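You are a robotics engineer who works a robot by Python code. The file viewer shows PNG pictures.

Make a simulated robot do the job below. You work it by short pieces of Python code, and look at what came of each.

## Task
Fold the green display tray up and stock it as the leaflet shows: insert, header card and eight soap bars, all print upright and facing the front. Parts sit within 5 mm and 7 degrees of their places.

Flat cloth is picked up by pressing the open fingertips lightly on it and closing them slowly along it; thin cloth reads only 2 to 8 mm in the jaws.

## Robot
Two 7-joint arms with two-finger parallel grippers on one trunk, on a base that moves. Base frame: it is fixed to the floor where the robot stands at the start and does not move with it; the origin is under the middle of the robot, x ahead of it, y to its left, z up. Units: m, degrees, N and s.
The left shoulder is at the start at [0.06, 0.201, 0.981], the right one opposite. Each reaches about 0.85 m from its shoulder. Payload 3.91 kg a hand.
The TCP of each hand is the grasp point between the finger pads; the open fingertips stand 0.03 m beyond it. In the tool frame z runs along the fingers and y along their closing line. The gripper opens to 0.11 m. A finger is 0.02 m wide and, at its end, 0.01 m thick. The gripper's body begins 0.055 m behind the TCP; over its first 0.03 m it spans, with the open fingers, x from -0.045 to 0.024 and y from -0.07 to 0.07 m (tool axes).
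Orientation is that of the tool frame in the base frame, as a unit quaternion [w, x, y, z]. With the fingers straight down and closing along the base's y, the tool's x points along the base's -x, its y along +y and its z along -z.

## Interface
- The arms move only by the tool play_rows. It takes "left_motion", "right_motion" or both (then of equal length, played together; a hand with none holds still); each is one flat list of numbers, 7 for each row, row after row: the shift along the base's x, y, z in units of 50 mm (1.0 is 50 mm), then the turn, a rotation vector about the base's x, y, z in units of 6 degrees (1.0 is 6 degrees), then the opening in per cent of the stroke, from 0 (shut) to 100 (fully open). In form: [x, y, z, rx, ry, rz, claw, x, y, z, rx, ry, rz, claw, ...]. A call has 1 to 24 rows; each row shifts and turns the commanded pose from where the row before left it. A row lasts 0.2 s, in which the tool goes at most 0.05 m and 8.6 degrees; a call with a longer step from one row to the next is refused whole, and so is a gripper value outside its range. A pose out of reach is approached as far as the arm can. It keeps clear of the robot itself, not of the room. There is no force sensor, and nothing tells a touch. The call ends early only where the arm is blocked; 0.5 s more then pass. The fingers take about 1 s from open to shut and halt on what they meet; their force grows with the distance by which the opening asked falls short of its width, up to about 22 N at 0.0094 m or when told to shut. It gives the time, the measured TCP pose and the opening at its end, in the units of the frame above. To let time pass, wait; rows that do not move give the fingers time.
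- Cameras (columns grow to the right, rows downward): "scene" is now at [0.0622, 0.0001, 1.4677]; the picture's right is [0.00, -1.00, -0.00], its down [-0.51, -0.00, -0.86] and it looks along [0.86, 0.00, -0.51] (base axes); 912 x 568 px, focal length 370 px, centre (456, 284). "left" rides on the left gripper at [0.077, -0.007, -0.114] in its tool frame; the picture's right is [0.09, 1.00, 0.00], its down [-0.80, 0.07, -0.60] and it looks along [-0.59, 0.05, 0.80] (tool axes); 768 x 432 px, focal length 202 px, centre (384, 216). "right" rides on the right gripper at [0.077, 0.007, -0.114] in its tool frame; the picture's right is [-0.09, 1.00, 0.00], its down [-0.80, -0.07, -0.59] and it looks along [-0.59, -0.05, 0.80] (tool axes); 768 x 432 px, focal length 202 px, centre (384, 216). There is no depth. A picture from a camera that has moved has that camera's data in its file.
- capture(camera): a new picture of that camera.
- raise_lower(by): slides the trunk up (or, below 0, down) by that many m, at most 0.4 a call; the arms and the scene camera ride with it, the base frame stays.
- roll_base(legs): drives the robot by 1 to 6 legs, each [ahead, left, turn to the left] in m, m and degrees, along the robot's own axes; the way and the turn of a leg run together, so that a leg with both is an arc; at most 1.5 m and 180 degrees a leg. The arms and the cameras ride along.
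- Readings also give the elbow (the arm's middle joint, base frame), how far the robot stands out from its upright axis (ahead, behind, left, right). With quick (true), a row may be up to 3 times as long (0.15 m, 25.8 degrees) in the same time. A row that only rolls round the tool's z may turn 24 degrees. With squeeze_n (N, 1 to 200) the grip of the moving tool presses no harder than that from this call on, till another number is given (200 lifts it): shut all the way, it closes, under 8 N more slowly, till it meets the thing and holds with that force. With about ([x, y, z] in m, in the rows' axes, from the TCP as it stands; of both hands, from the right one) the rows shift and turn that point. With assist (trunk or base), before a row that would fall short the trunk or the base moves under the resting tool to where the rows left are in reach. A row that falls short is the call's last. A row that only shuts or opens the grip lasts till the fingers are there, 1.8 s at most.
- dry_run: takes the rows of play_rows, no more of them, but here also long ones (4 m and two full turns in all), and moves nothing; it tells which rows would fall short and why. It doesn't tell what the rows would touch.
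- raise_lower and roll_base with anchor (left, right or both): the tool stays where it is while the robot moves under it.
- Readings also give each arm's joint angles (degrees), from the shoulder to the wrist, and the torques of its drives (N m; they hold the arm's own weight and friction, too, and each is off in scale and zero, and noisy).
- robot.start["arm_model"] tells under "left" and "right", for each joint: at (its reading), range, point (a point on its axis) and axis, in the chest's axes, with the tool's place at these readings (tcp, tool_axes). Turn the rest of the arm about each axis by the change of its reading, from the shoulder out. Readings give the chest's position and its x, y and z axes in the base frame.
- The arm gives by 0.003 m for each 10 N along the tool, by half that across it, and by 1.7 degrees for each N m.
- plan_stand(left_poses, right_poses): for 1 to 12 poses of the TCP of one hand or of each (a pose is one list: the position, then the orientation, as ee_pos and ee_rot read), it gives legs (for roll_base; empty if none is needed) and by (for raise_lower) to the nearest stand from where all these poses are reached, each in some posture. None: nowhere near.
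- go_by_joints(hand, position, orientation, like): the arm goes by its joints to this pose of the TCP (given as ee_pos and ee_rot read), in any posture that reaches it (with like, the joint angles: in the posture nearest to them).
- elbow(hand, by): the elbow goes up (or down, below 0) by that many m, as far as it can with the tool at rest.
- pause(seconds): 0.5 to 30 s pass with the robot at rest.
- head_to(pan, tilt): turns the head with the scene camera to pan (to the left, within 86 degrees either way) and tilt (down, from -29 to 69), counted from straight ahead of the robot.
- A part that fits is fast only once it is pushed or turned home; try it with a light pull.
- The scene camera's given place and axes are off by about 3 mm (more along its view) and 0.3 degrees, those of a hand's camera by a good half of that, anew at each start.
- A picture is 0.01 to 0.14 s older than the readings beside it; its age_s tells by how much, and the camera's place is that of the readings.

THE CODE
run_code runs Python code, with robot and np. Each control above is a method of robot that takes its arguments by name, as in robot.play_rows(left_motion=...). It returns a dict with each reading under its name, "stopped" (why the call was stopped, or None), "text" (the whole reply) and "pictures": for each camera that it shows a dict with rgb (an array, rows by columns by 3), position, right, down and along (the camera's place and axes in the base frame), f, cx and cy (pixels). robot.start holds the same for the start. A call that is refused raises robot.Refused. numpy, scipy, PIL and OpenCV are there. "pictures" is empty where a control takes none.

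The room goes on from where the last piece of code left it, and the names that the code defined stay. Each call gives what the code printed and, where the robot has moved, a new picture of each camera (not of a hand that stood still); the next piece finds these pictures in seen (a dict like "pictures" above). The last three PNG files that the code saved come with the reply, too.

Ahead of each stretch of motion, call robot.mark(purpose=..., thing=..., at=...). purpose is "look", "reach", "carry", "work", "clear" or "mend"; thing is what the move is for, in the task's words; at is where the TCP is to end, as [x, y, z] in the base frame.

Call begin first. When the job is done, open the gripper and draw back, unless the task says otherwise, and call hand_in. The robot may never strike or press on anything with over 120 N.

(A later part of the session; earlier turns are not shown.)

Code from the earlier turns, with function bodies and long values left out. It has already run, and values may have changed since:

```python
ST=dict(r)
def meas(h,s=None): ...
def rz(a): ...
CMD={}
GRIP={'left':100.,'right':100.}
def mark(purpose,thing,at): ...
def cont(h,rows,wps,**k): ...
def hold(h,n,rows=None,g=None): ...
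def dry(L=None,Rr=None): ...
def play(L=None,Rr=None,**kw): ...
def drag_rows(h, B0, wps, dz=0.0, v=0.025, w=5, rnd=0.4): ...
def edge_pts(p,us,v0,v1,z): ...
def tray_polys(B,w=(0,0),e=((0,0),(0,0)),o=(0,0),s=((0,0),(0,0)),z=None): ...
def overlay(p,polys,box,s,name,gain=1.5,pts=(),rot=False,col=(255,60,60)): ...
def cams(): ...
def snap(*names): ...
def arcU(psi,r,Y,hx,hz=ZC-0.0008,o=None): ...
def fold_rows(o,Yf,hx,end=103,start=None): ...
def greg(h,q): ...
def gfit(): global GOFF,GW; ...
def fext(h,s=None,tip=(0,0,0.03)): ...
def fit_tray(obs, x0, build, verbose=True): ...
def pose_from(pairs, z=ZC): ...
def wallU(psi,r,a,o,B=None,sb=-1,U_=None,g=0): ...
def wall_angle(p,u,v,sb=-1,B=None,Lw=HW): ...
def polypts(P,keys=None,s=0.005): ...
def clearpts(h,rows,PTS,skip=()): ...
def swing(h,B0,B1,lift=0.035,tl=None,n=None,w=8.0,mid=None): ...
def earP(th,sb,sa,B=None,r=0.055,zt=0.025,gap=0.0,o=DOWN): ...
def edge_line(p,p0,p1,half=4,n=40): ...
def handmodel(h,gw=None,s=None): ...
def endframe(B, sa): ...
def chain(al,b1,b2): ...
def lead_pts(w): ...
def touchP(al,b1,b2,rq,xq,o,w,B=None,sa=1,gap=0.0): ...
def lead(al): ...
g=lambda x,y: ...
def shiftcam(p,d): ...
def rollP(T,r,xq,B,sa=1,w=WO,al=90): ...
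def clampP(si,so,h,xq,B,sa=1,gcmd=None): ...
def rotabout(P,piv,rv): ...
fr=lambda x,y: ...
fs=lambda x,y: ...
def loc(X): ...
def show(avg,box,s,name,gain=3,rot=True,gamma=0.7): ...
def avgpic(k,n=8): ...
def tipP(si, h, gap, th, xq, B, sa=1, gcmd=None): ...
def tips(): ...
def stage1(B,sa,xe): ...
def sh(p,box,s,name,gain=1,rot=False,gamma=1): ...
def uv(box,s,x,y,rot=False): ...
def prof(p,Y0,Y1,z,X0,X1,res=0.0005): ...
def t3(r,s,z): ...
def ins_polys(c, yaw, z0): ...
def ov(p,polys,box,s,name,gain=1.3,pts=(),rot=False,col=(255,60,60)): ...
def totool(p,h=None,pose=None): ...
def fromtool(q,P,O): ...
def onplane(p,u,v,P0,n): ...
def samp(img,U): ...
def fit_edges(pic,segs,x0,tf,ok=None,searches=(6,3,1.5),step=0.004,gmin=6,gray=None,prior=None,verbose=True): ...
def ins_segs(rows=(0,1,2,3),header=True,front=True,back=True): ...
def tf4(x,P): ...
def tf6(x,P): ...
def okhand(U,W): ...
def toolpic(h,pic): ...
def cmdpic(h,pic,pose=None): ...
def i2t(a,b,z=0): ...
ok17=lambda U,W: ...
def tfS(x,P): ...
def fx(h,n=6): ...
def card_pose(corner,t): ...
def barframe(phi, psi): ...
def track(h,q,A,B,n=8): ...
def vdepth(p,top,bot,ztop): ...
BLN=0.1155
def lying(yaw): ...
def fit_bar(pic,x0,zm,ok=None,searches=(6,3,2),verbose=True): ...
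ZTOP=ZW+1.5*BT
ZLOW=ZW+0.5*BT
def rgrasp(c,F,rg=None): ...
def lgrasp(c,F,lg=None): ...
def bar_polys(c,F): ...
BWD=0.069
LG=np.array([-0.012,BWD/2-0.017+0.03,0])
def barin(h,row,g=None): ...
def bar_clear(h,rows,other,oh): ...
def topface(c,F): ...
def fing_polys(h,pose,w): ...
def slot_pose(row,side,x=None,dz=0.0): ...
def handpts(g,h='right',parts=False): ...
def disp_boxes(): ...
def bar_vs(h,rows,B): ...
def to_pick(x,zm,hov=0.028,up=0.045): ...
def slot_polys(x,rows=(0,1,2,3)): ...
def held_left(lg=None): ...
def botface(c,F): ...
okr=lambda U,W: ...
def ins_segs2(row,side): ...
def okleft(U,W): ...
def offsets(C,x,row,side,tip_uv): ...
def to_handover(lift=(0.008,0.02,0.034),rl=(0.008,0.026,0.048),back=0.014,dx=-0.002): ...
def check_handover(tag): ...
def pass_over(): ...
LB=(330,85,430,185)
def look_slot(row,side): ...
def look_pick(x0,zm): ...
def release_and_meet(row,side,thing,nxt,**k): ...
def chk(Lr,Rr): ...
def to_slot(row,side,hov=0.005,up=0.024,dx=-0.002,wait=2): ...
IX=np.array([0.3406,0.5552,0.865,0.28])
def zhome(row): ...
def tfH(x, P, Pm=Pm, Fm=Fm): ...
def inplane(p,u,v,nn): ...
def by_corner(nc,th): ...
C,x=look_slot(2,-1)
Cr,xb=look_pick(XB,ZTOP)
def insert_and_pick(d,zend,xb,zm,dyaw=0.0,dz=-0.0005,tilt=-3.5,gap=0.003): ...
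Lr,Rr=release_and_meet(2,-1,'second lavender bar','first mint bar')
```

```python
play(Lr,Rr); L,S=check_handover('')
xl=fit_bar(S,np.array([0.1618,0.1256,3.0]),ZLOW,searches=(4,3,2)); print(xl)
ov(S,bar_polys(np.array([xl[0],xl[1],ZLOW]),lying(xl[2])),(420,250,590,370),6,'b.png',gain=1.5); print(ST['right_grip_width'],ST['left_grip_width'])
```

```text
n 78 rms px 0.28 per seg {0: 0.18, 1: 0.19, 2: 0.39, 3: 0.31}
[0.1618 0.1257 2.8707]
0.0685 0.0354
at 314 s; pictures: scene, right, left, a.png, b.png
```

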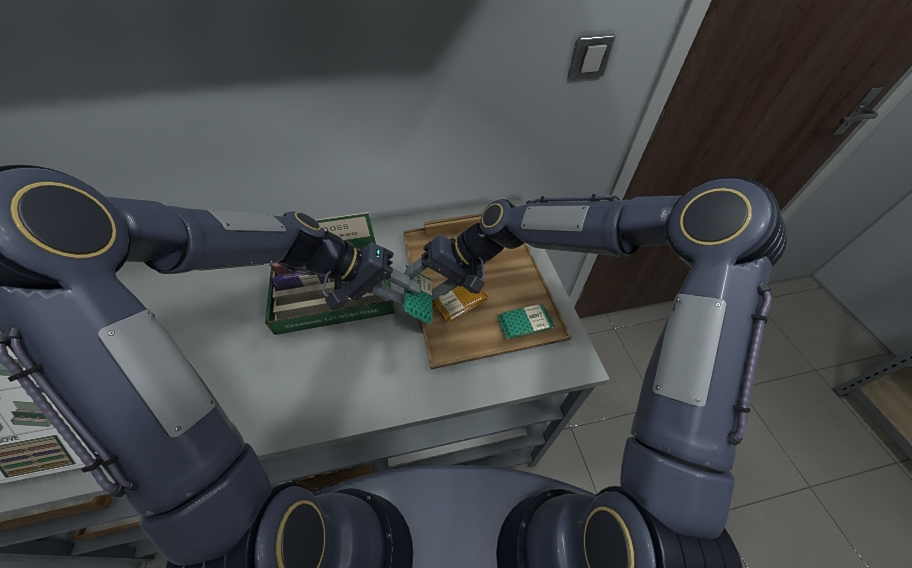

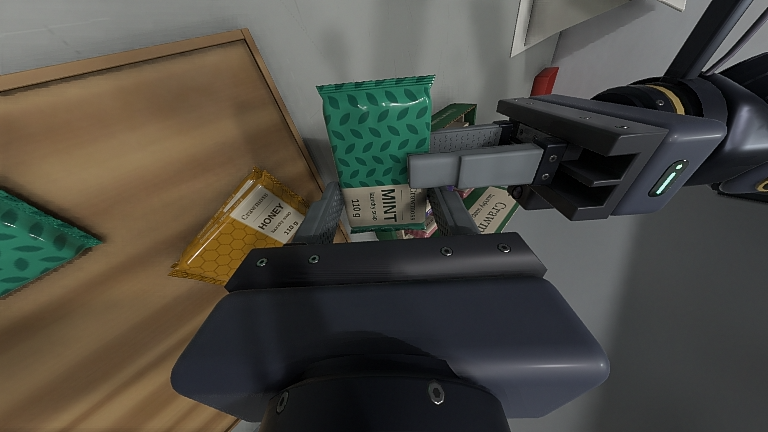

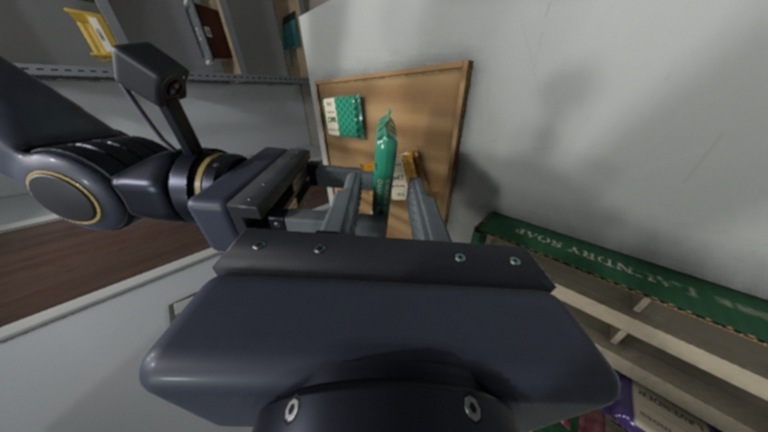

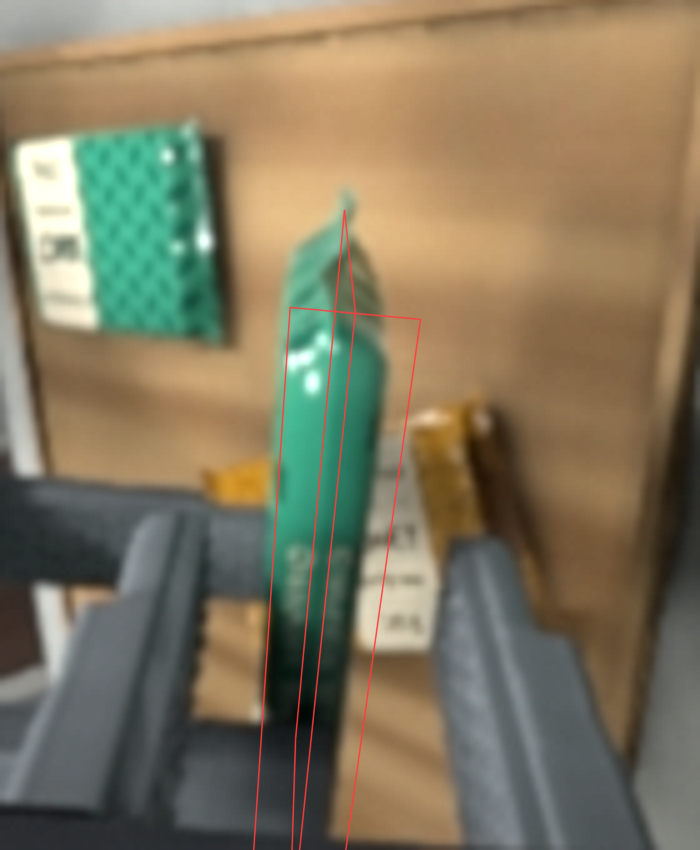

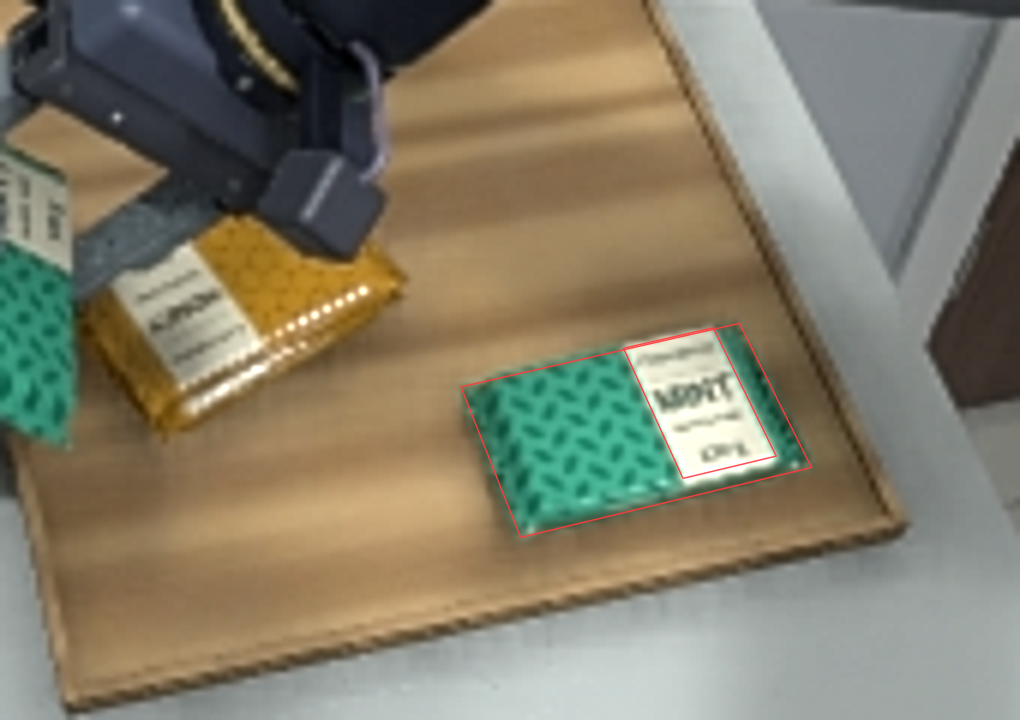

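```python
mark('carry','first mint bar',lgrasp(*slot_pose(1,1,dz=0.005))[0])
pass_over()
XB=np.array([0.1659,0.1258,3.2])
Lr=to_slot(1,1,hov=0.007); Rr=to_pick(XB,ZLOW,hov=0.044); chk(Lr,Rr)
```

```text
left 0.0152 right 0.0793
16 15
dry 16 rows: every row is in reach
hand-hand (0.0071, 0, array([-0.01 , -0.007,  0.002]), array([0.01 , 0.045, 0.025]))
bar-hand mm [5, 16, 24, 43, 64, 88, 116, 150, 188, 229, 272, 298, 317, 339, 359, 370] lowest [0.971, 0.971, 0.968, 0.962, 0.957, 0.953, 0.949, 0.945]
{('bar2+1', 'fing'): (0.0167, 15)}
bar vs {'wall': (-0.0005, 15), 'st0': (0.0184, 15), 'st1': (0.0075, 15), 'st2': (0.0018, 15), 'bar2+1': (0.0165, 15), 'bar2-1': (0.0177, 15)}
right lowest [0.946, 0.943, 0.94, 0.932, 0.915]
at 316 s; pictures: scene, right, left
```

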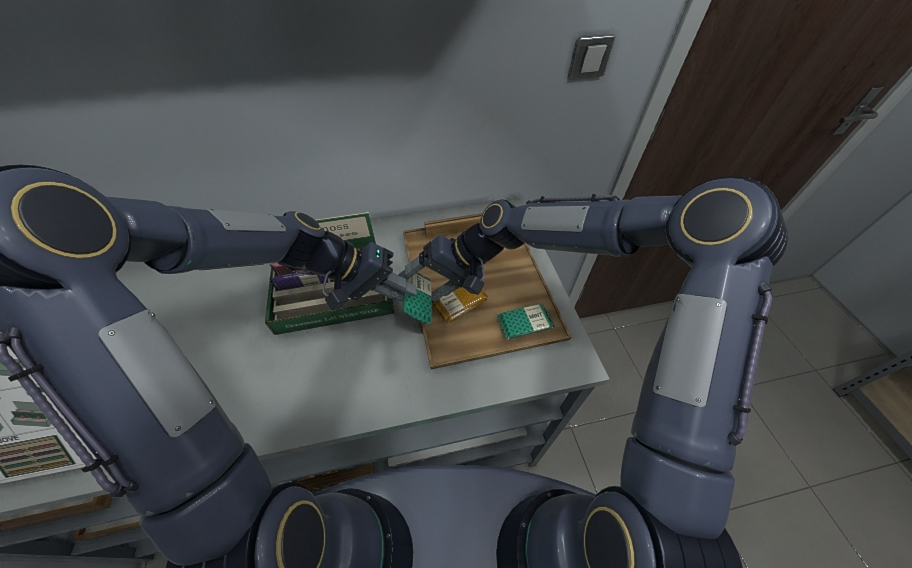

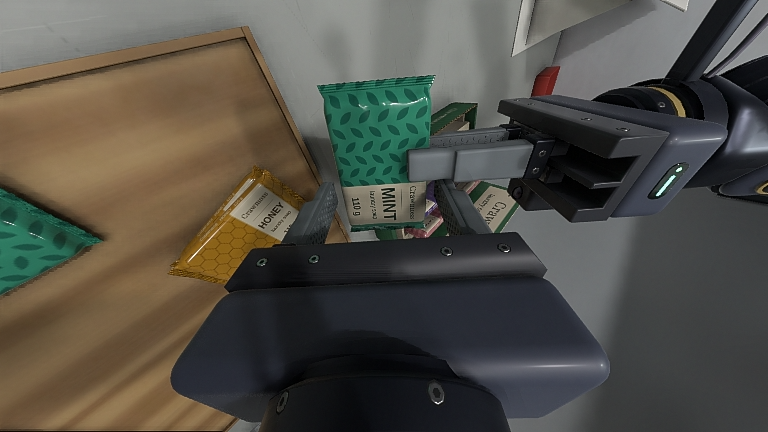

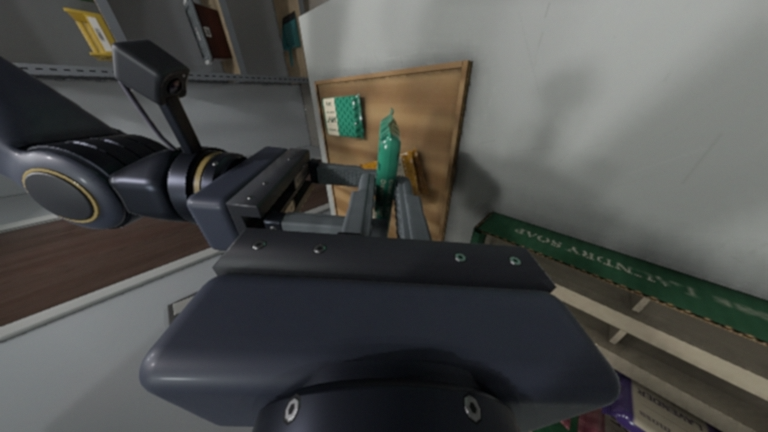

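```python
Lh=avgpic('left',8); ov(cmdpic('left',Lh),botface(*held_left())+topface(*held_left()),LB,11,'c.png',gain=1.5)
mark('carry','first mint bar',Lr[-1][0]); play(Lr,Rr)
C,x=look_slot(1,1); Cr,xb=look_pick(XB,ZLOW); print(fext('left'),(meas('left')[0]-CMD['left'][0]).round(4))
```

```text
n 25 rms px 0.21 per seg {0: 0.07, 3: 0.03, 4: -0.07}
insert [0.3375 0.5556 0.8648 0.2465]
n 78 rms px 0.9 per seg {0: -0.26, 1: -0.3, 2: -0.69, 3: -1.88}
bar [0.1665 0.127  2.7373] was [0.1659 0.1258 3.2   ]
[ 0.2 -0.1 -1.5] [ 0.0002 -0.0002 -0.0039]
at 319 s; pictures: scene, right, left, c.png, b.png, a.png
```

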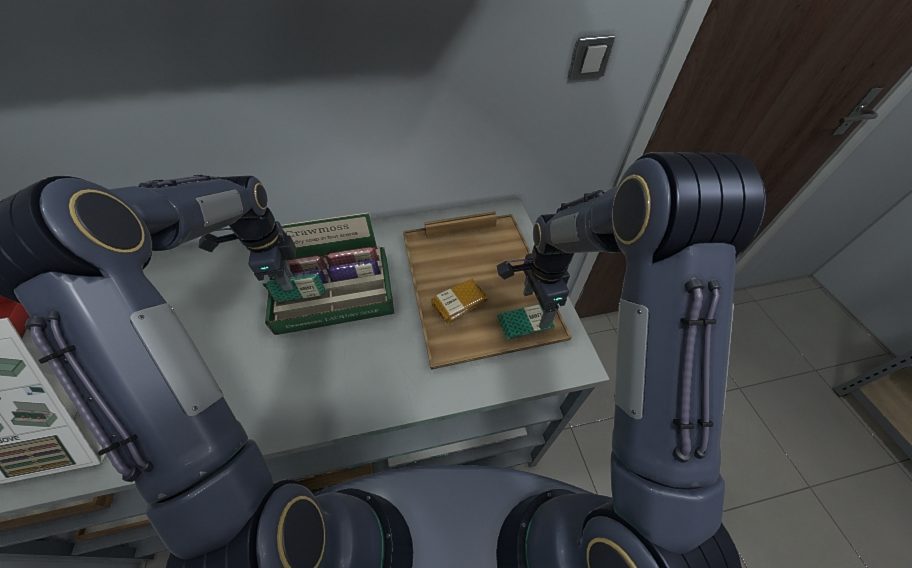

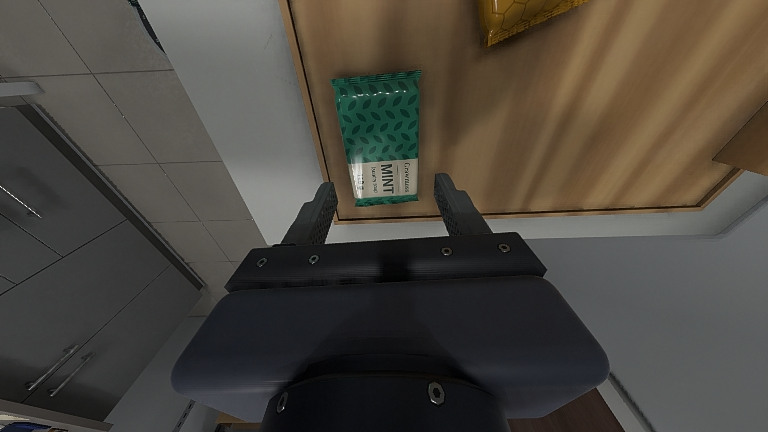

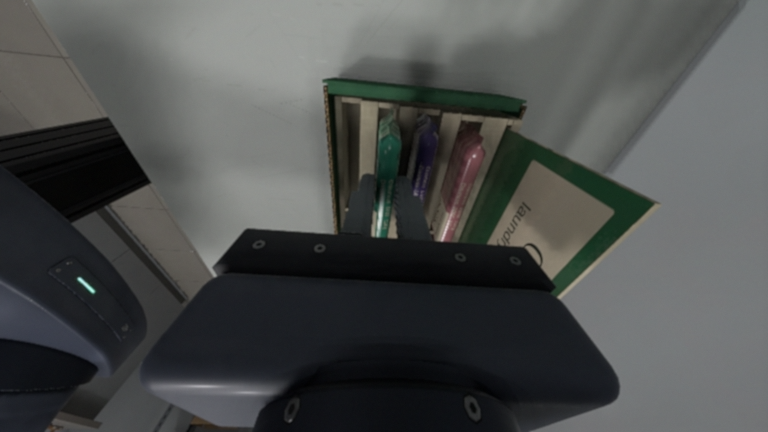

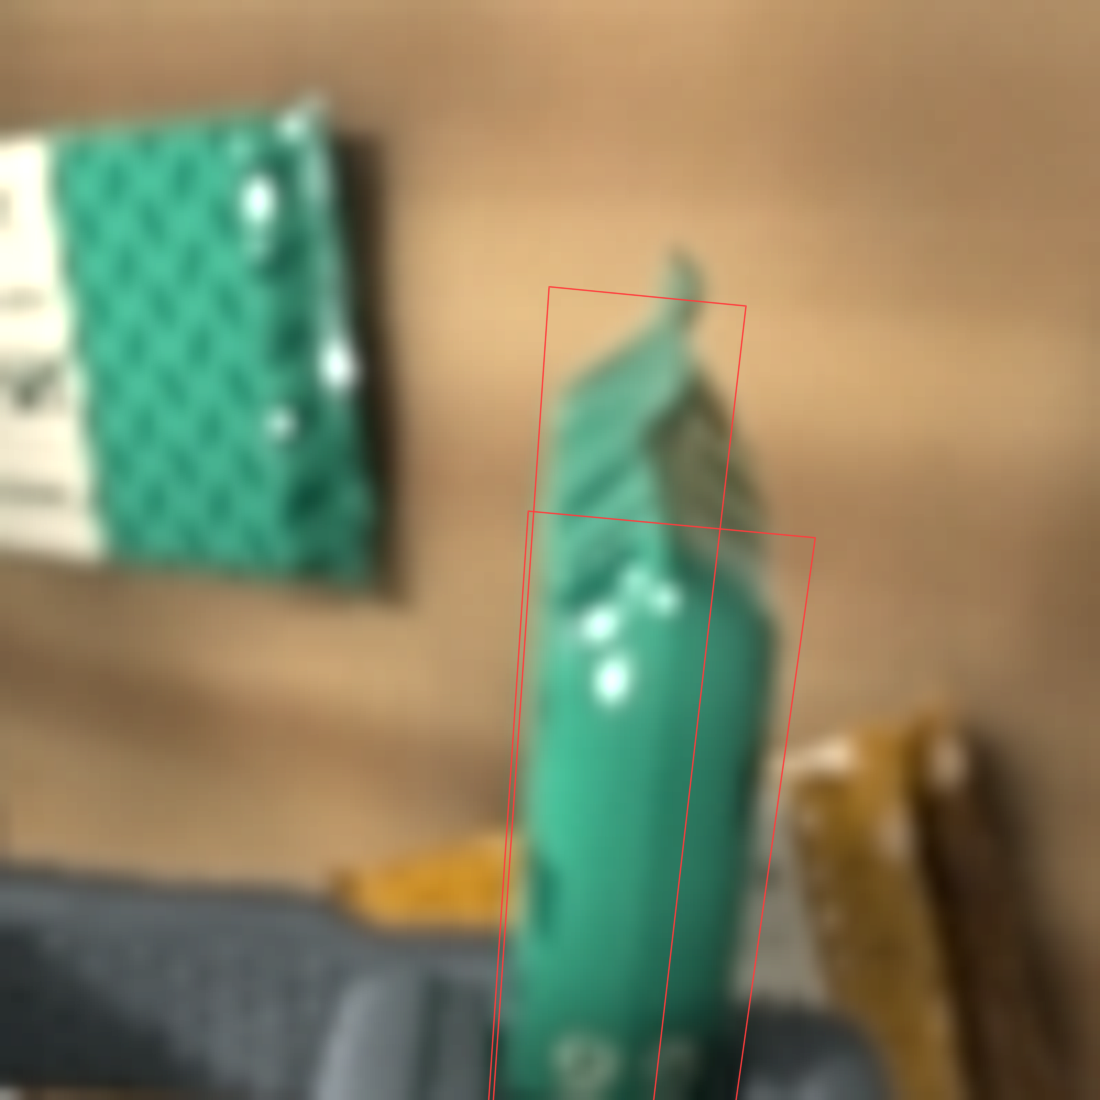

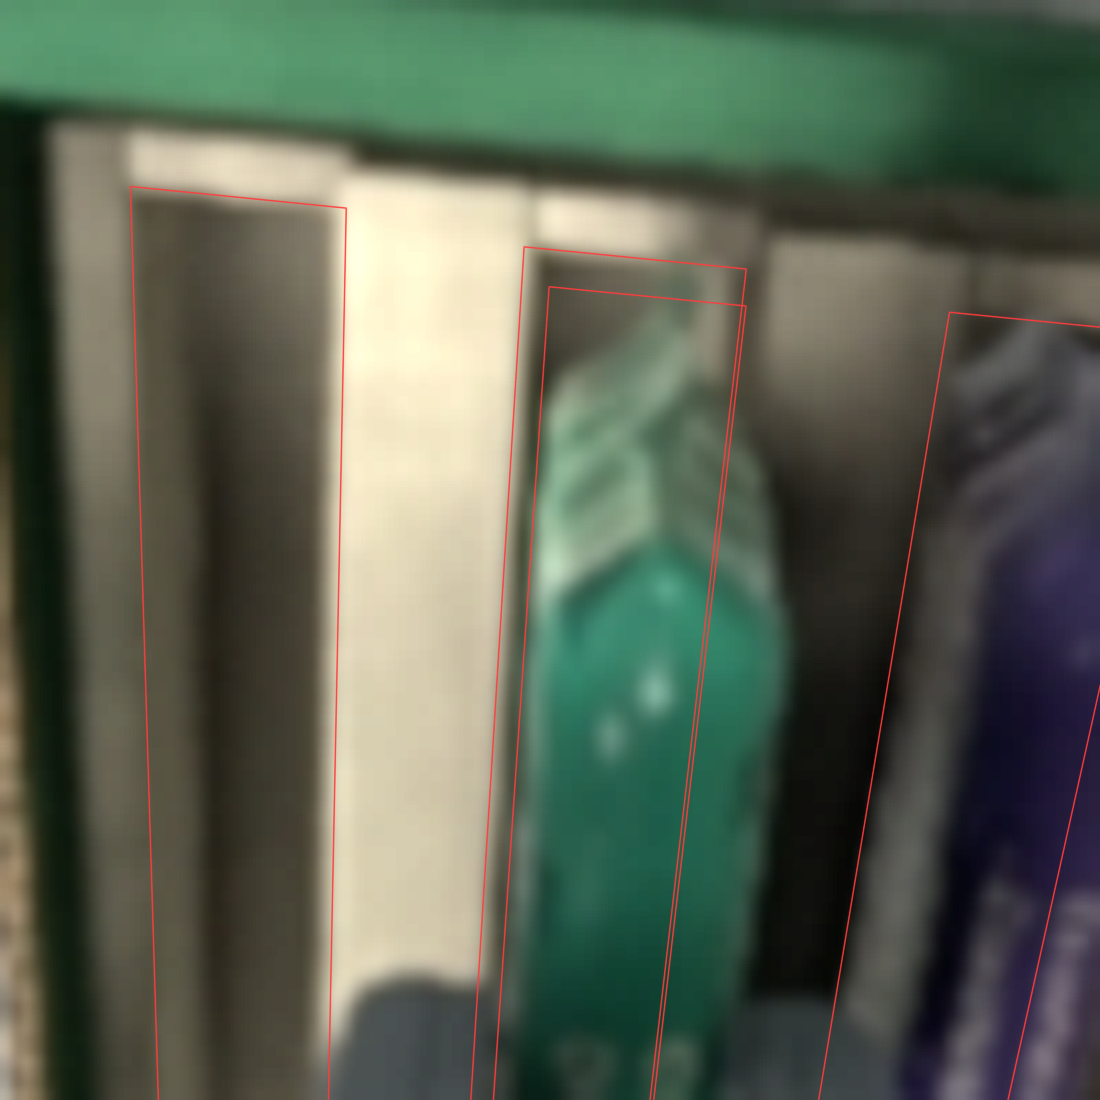

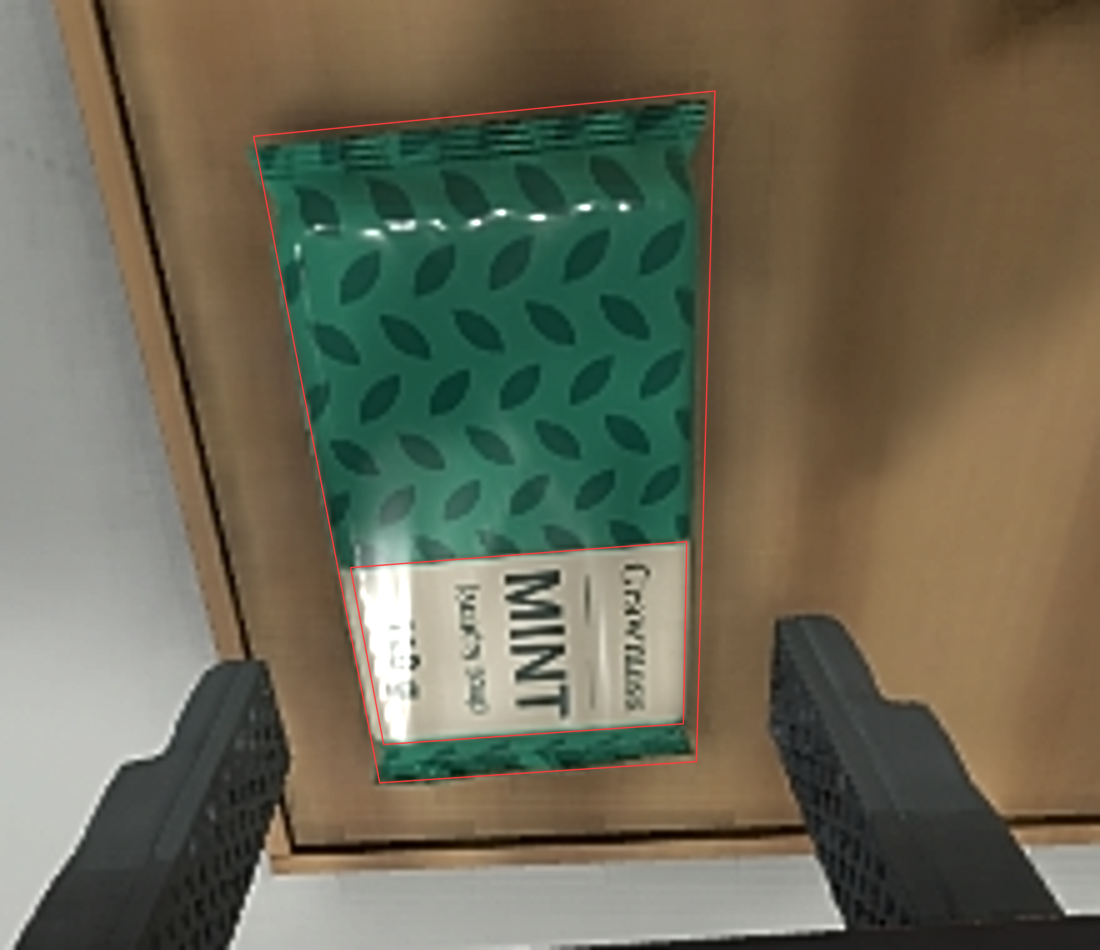

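```python
def refit(C,row,side,z):
    x=fit_edges(C,ins_segs2(row,side),np.r_[IX[:2],z,IX[3]],tf4,okleft,searches=(4,3,2.5),gmin=4,step=0.002,prior=lambda x:[(x[2]-z)*2e3,(x[3]-0.2)*2]); print('insert',x.round(4)); return x
x=refit(C,1,1,0.8685)
for t in [(660,255),(682,250)]: d=offsets(C,x,1,1,uv(LB,11,*t))
print(held_left()[0], slot_pose(1,1,x)[0])
ov(C,slot_polys(x)+botface(*held_left()),(320,70,520,240),5.5,'b.png',gain=1.6)
```

```text
n 37 rms px 0.23 per seg {0: 0.11, 3: 0.02, 4: -0.12}
insert [0.3377 0.556  0.8685 0.1675]
tip [0.309  0.6767 0.9167] in bar [-0.0609 -0.0338 -0.0006] slot end [0.3077 0.6756 0.9125] end-tip [-0.0013 -0.0011 -0.0042] hand yaw 0.28 insert yaw 0.17
tip [0.3107 0.6772 0.9167] in bar [-0.0613 -0.0338 -0.0023] slot end [0.3077 0.6756 0.9125] end-tip [-0.003  -0.0016 -0.0042] hand yaw 0.28 insert yaw 0.17
[0.3087 0.6159 0.9505] [0.3079 0.6167 0.947 ]
at 319 s; pictures: b.png
```

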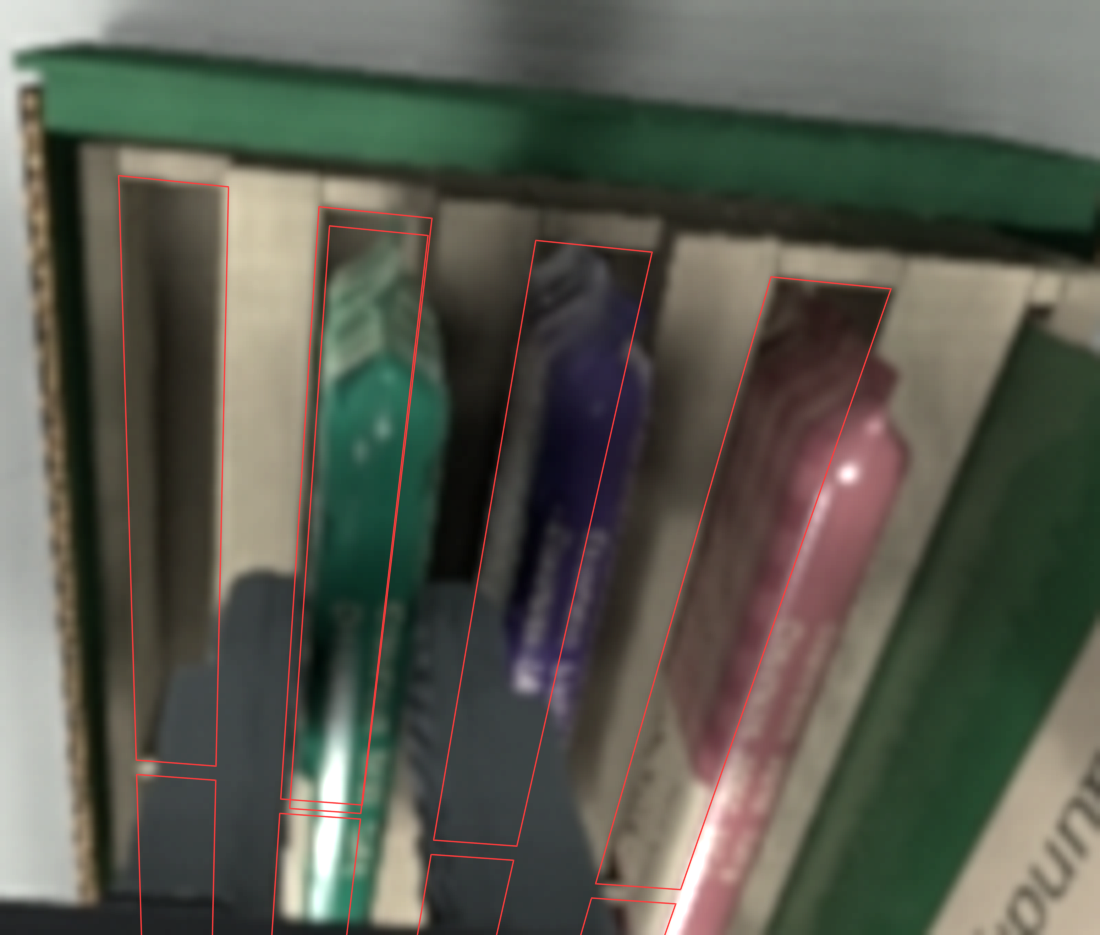

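```python
mark('carry','first mint bar',np.r_[CMD['left'][0][:2],zhome(1)])
ok=insert_and_pick([-0.001,-0.0015],zhome(1)+0.003,xb,ZLOW,dyaw=-0.1,gap=0.0035,dz=0.0)
```

```text
left [-0.  -0.4 -1.3] [ 0.001  -0.0022 -0.0041] right [ 0.   0.1 -1.4]
left [ 0.4 -2.  -2.1] [ 0.0009 -0.0011 -0.0026] z 0.9645 right grip 0.0686
at 323 s; pictures: scene, right, left
```

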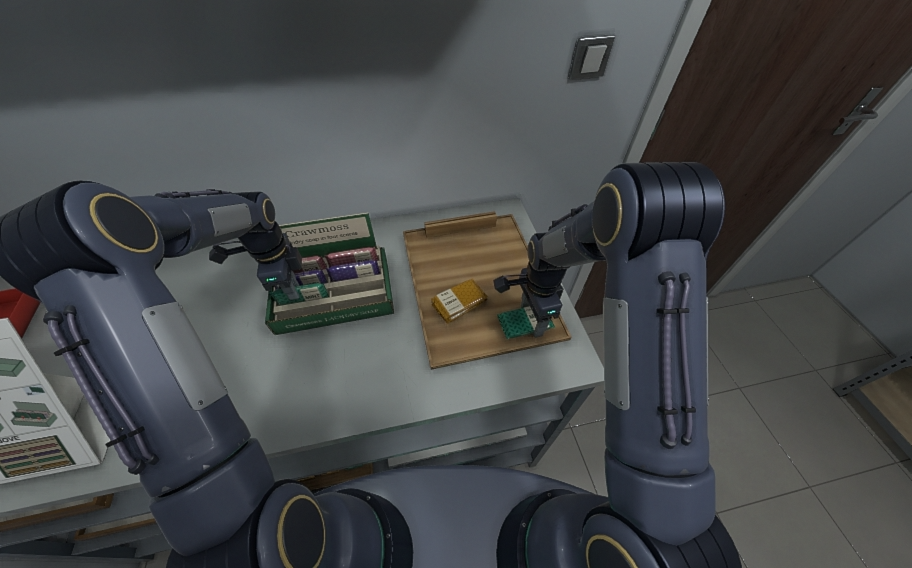

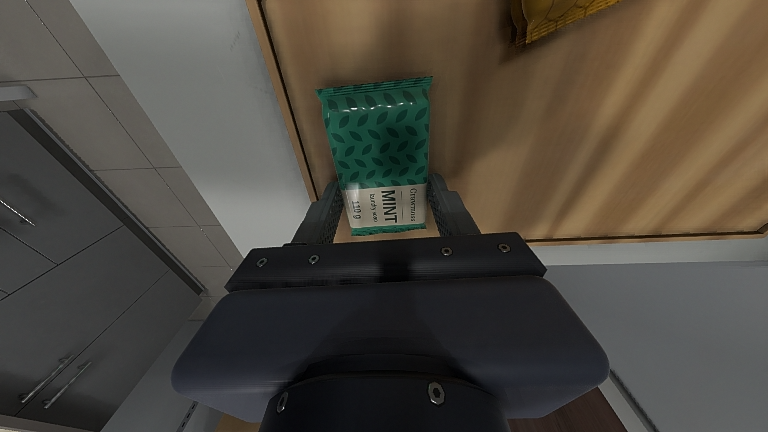

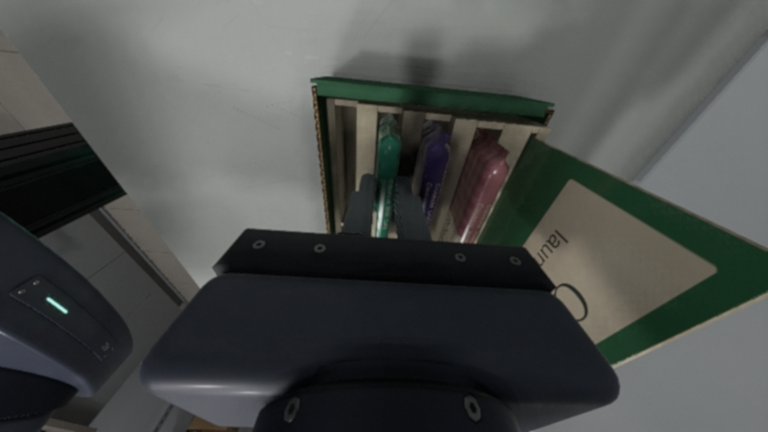

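```python
Lr,Rr=release_and_meet(1,1,'first mint bar','second mint bar'); print(len(Lr)); dry(Lr,Rr)
```

```text
hand-hand (0.008, 19, array([-0.01 , -0.023,  0.03 ]), array([0.01 , 0.014, 0.002]))
bar-hand mm [427, 425, 422, 403, 364, 330, 289, 249, 211, 175, 142, 112, 83, 55, 31, 21, 12, 9, 9, 9] lowest [0.877, 0.895, 0.917, 0.918, 0.92, 0.923, 0.925, 0.929]
{('bar2+1', 'fing'): (0.011, 0), ('bar1+1', 'fing'): (0.0195, 0)}
bar vs {}
20
dry 20 rows: every row is in reach
at 324 s; pictures: scene, left
```

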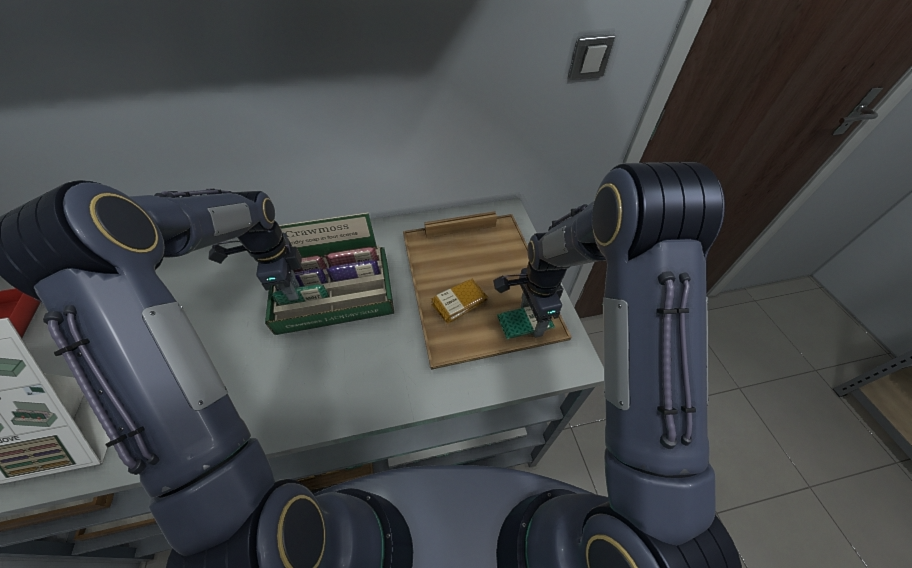

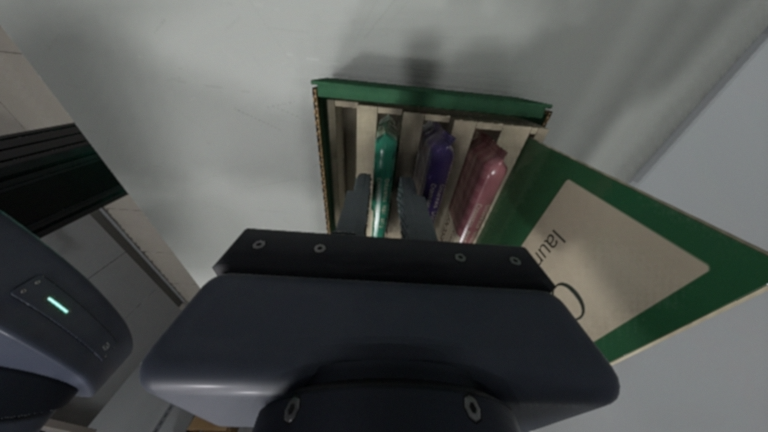

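```python
Sp0=avgpic('scene',6); xh=fit_bar(Sp0,np.array([0.245,0.2626,199.]),ZTOP,searches=(4,3,2)); print('honey',xh)
ov(Sp0,bar_polys(np.array([xh[0],xh[1],ZTOP]),lying(xh[2])),(400,250,570,370),6,'b.png',gain=1.5)
play(Lr,Rr); L,S=check_handover(''); print(ST['right_grip_width'],ST['left_grip_width'])
```

```text
n 78 rms px 0.28 per seg {0: 0.12, 1: 0.12, 2: 0.37, 3: 0.45}
honey [  0.2449   0.2626 198.9945]
0.0686 0.0353
at 328 s; pictures: scene, right, left, b.png, a.png
```

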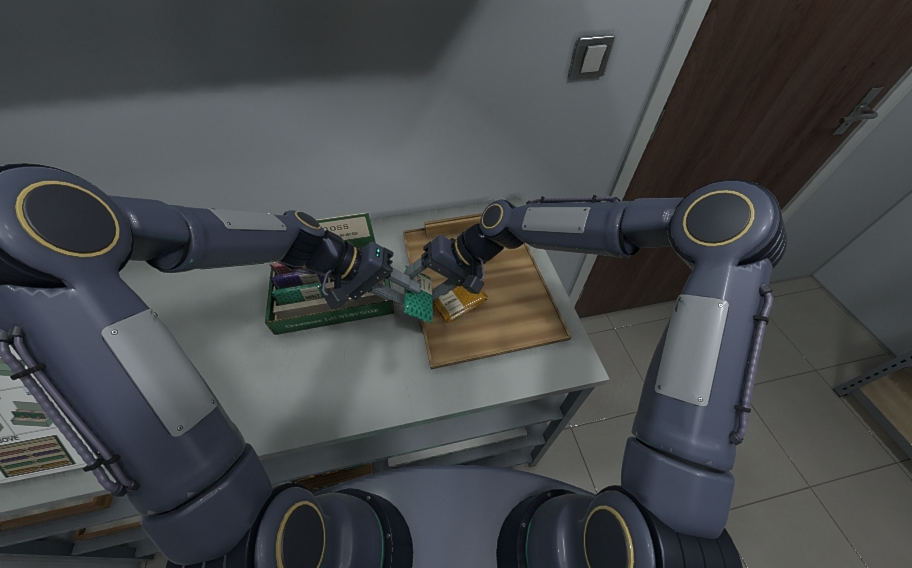

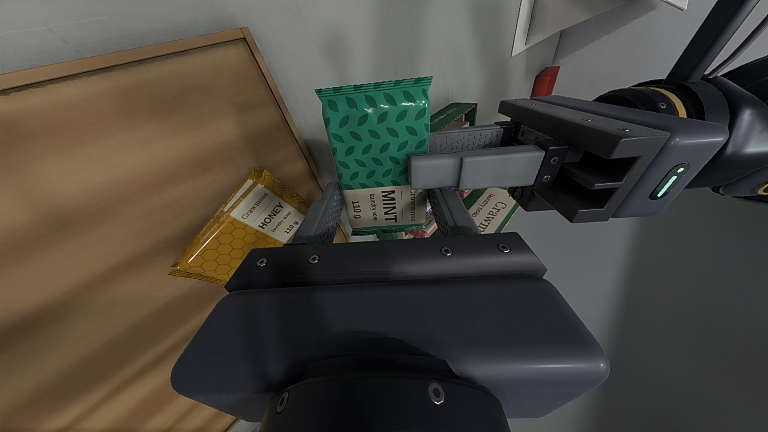

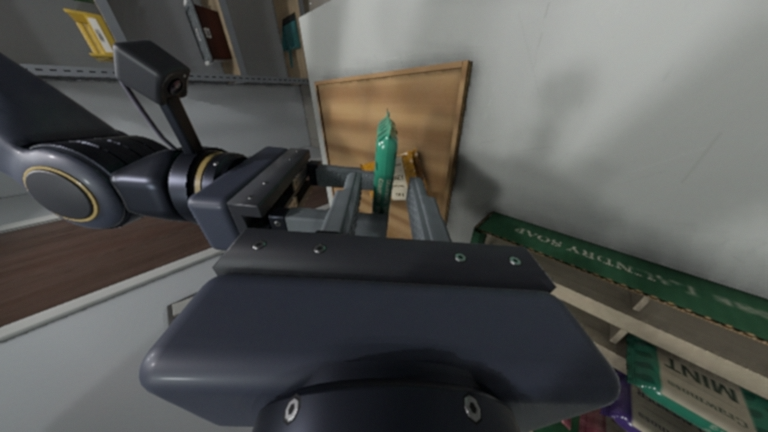

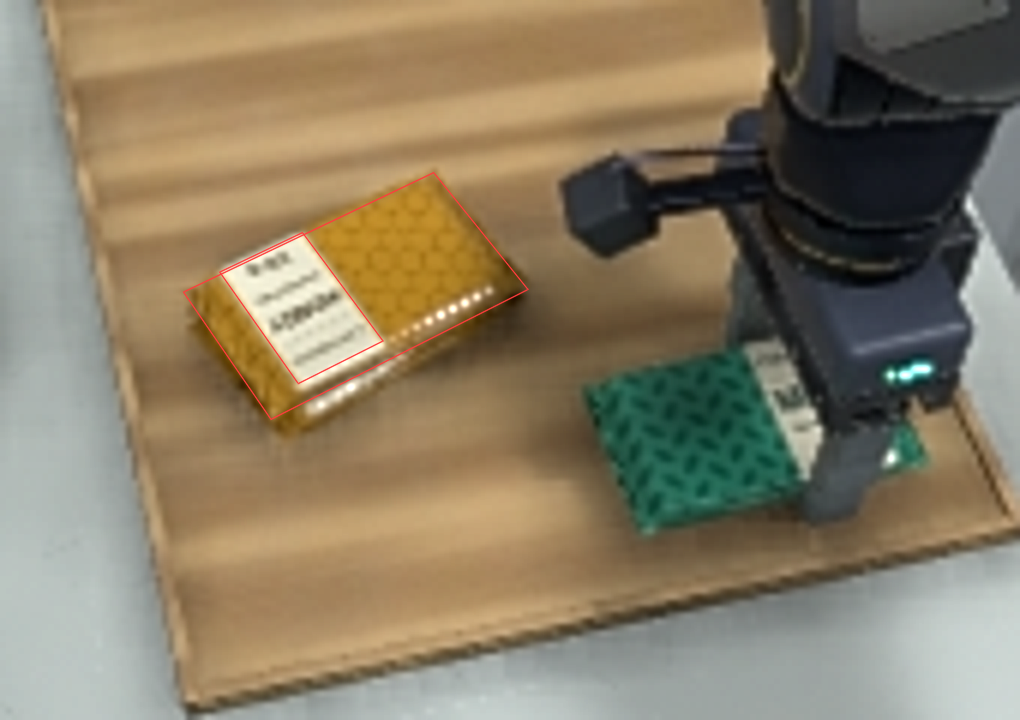

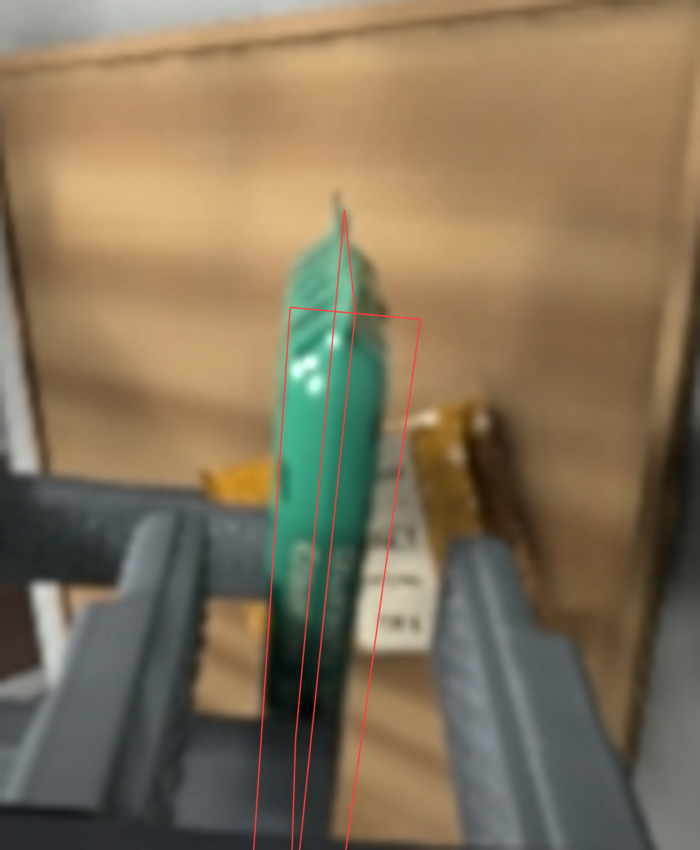

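```python
mark('carry','second mint bar',lgrasp(*slot_pose(1,-1,dz=0.007))[0])
pass_over()
Lh=avgpic('left',8); ov(cmdpic('left',Lh),botface(*held_left())+topface(*held_left()),LB,11,'c.png',gain=1.5)
XB=np.array([0.2461,0.2656,199.0])
Lr=to_slot(1,-1,hov=0.007,dx=-0.0025); Rr=to_pick(XB,ZTOP); chk(Lr,Rr)
```

```text
left 0.0154 right 0.0798
16 19
dry 19 rows: every row is in reach
hand-hand (0.0071, 0, array([-0.01 , -0.007,  0.002]), array([0.01 , 0.045, 0.025]))
bar-hand mm [5, 16, 16, 19, 25, 35, 47, 57, 65, 74, 83, 94, 105, 114, 123, 127, 119, 110, 103] lowest [0.971, 0.971, 0.968, 0.962, 0.957, 0.953, 0.949, 0.945]
{('bar2-1', 'fing'): (0.0171, 15)}
bar vs {'wall': (-0.0005, 15), 'st0': (0.0184, 15), 'st1': (0.0075, 15), 'st2': (0.0017, 15), 'bar2+1': (0.0177, 15), 'bar2-1': (0.017, 15), 'bar1+1': (0.0048, 15)}
right lowest [0.944, 0.942, 0.939, 0.932, 0.914]
at 330 s; pictures: scene, right, left, c.png
```

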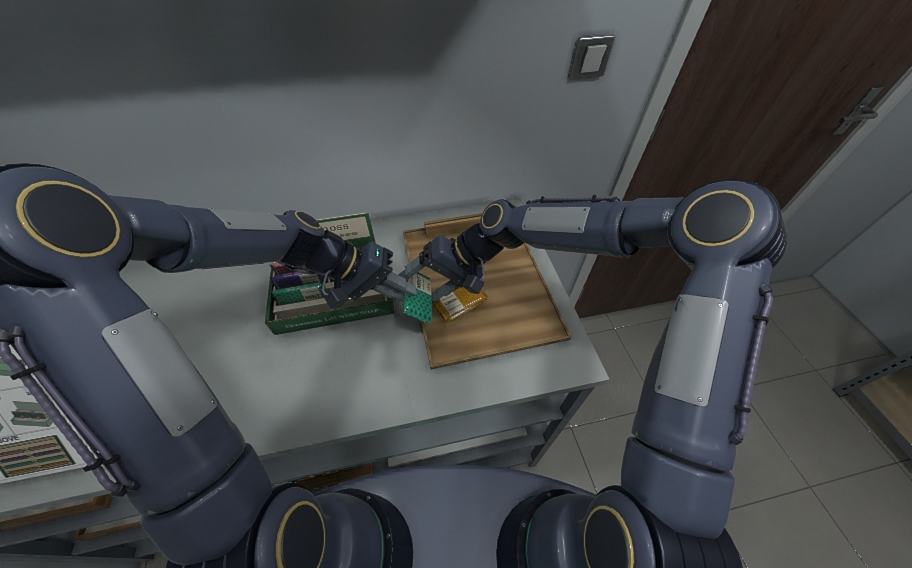

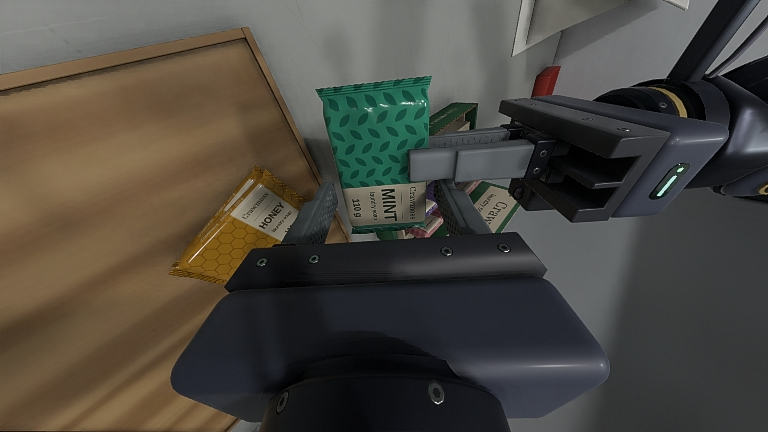

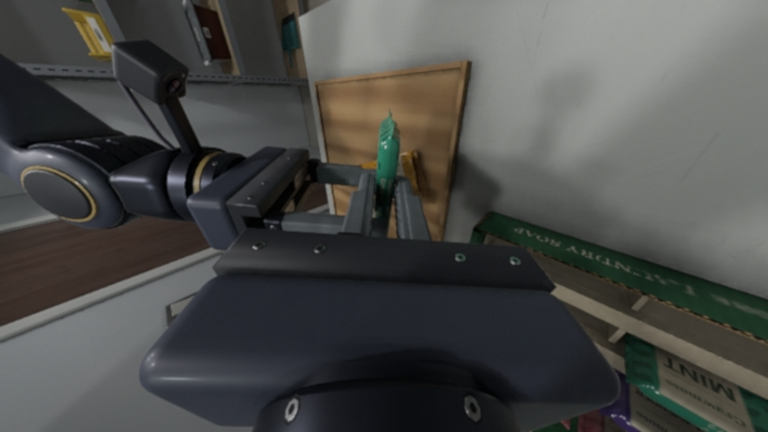

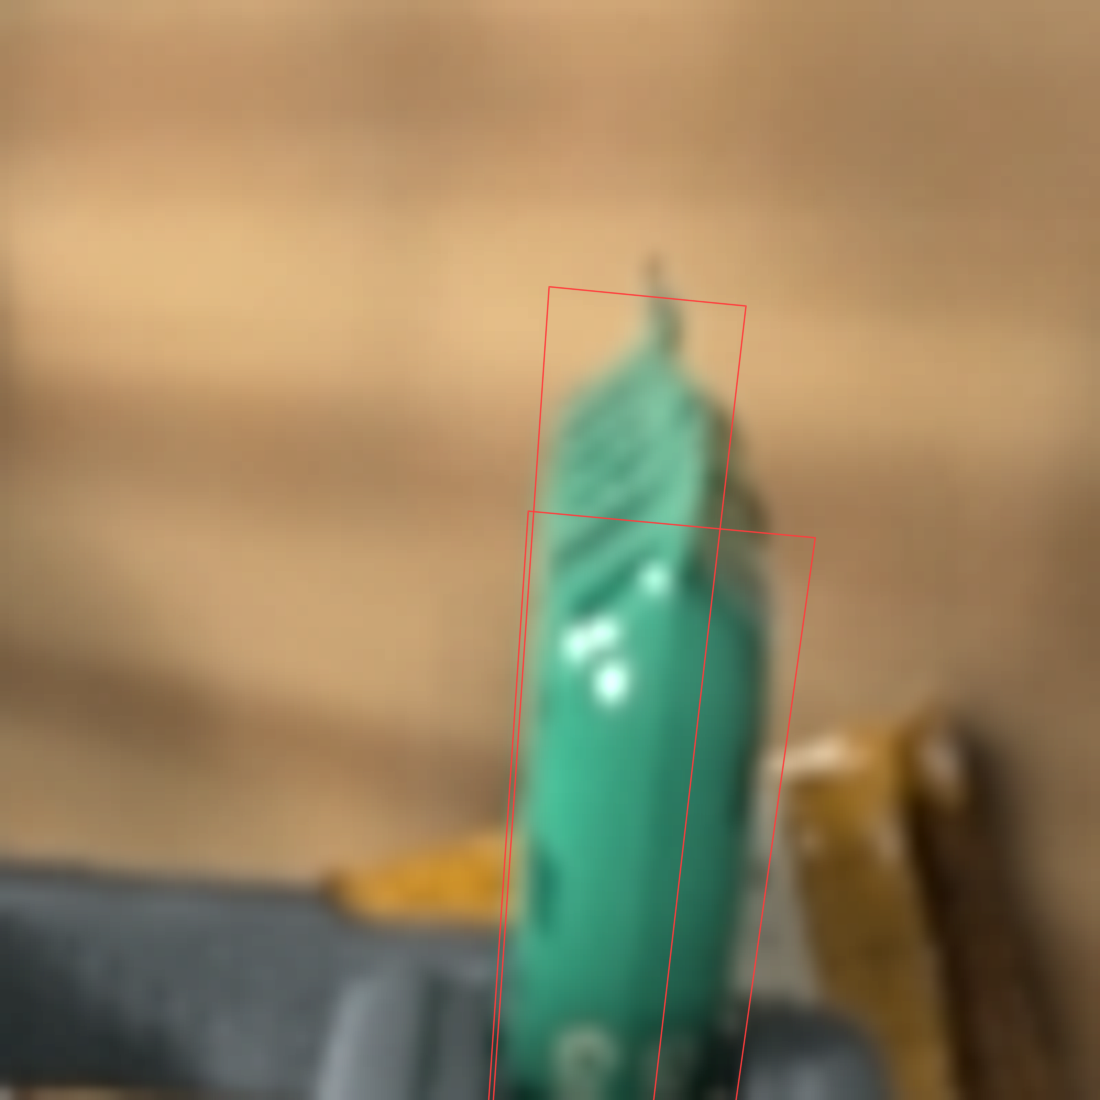

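```python
def to_slot(row,side,hov=0.005,up=0.024,dx=-0.002,wait=2,dy=0.0):
    c,F=slot_pose(row,side,dz=hov); P,O=lgrasp(c+[dx,dy,0],F)
    return cont('left',hold('left',wait),[(P+[-0.012,-0.012,up],O,0),(P,O,0)],v=0.036,w=8.0,rnd=0.45)
Lr=to_slot(1,-1,hov=0.007,dx=-0.0022,dy=-0.002); dry(Lr,Rr)
mark('carry','second mint bar',Lr[-1][0]); play(Lr,Rr)
C,x=look_slot(1,-1); Cr,xb=look_pick(XB,ZTOP); e_=meas('left')[0]-CMD['left'][0]; print(fext('left'),e_.round(4))
x=refit(C,1,-1,0.8652-e_[2]); d=offsets(C,x,1,-1,uv(LB,11,655,258)); print(held_left()[0], slot_pose(1,-1,x)[0])
ov(C,slot_polys(x)+botface(*held_left()),(320,40,480,240),5.5,'b.png',gain=1.6)
```

```text
dry 19 rows: every row is in reach
n 47 rms px 0.15 per seg {1: 0.13, 2: 0.16, 3: 0.02}
insert [ 0.3375  0.5547  0.8648 -0.0643]
n 78 rms px 0.39 per seg {0: -0.31, 1: -0.46, 2: 0.38, 3: 0.36}
bar [  0.246    0.2666 198.9617] was [  0.2461   0.2656 199.    ]
[-0.  -0.3 -1. ] [ 0.0023 -0.0012 -0.0023]
n 69 rms px 0.14 per seg {1: 0.15, 2: 0.15, 3: 0.01}
insert [ 0.3377  0.555   0.8675 -0.0739]
tip [0.309  0.5529 0.9167] in bar [-0.0606 -0.0338 -0.0003] slot end [0.3081 0.553  0.9115] end-tip [-0.001   0.0002 -0.0052] hand yaw 0.28 insert yaw -0.07
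[0.309  0.4923 0.9505] [0.308  0.4942 0.946 ]
at 335 s; pictures: scene, right, left, a.png, b.png
```

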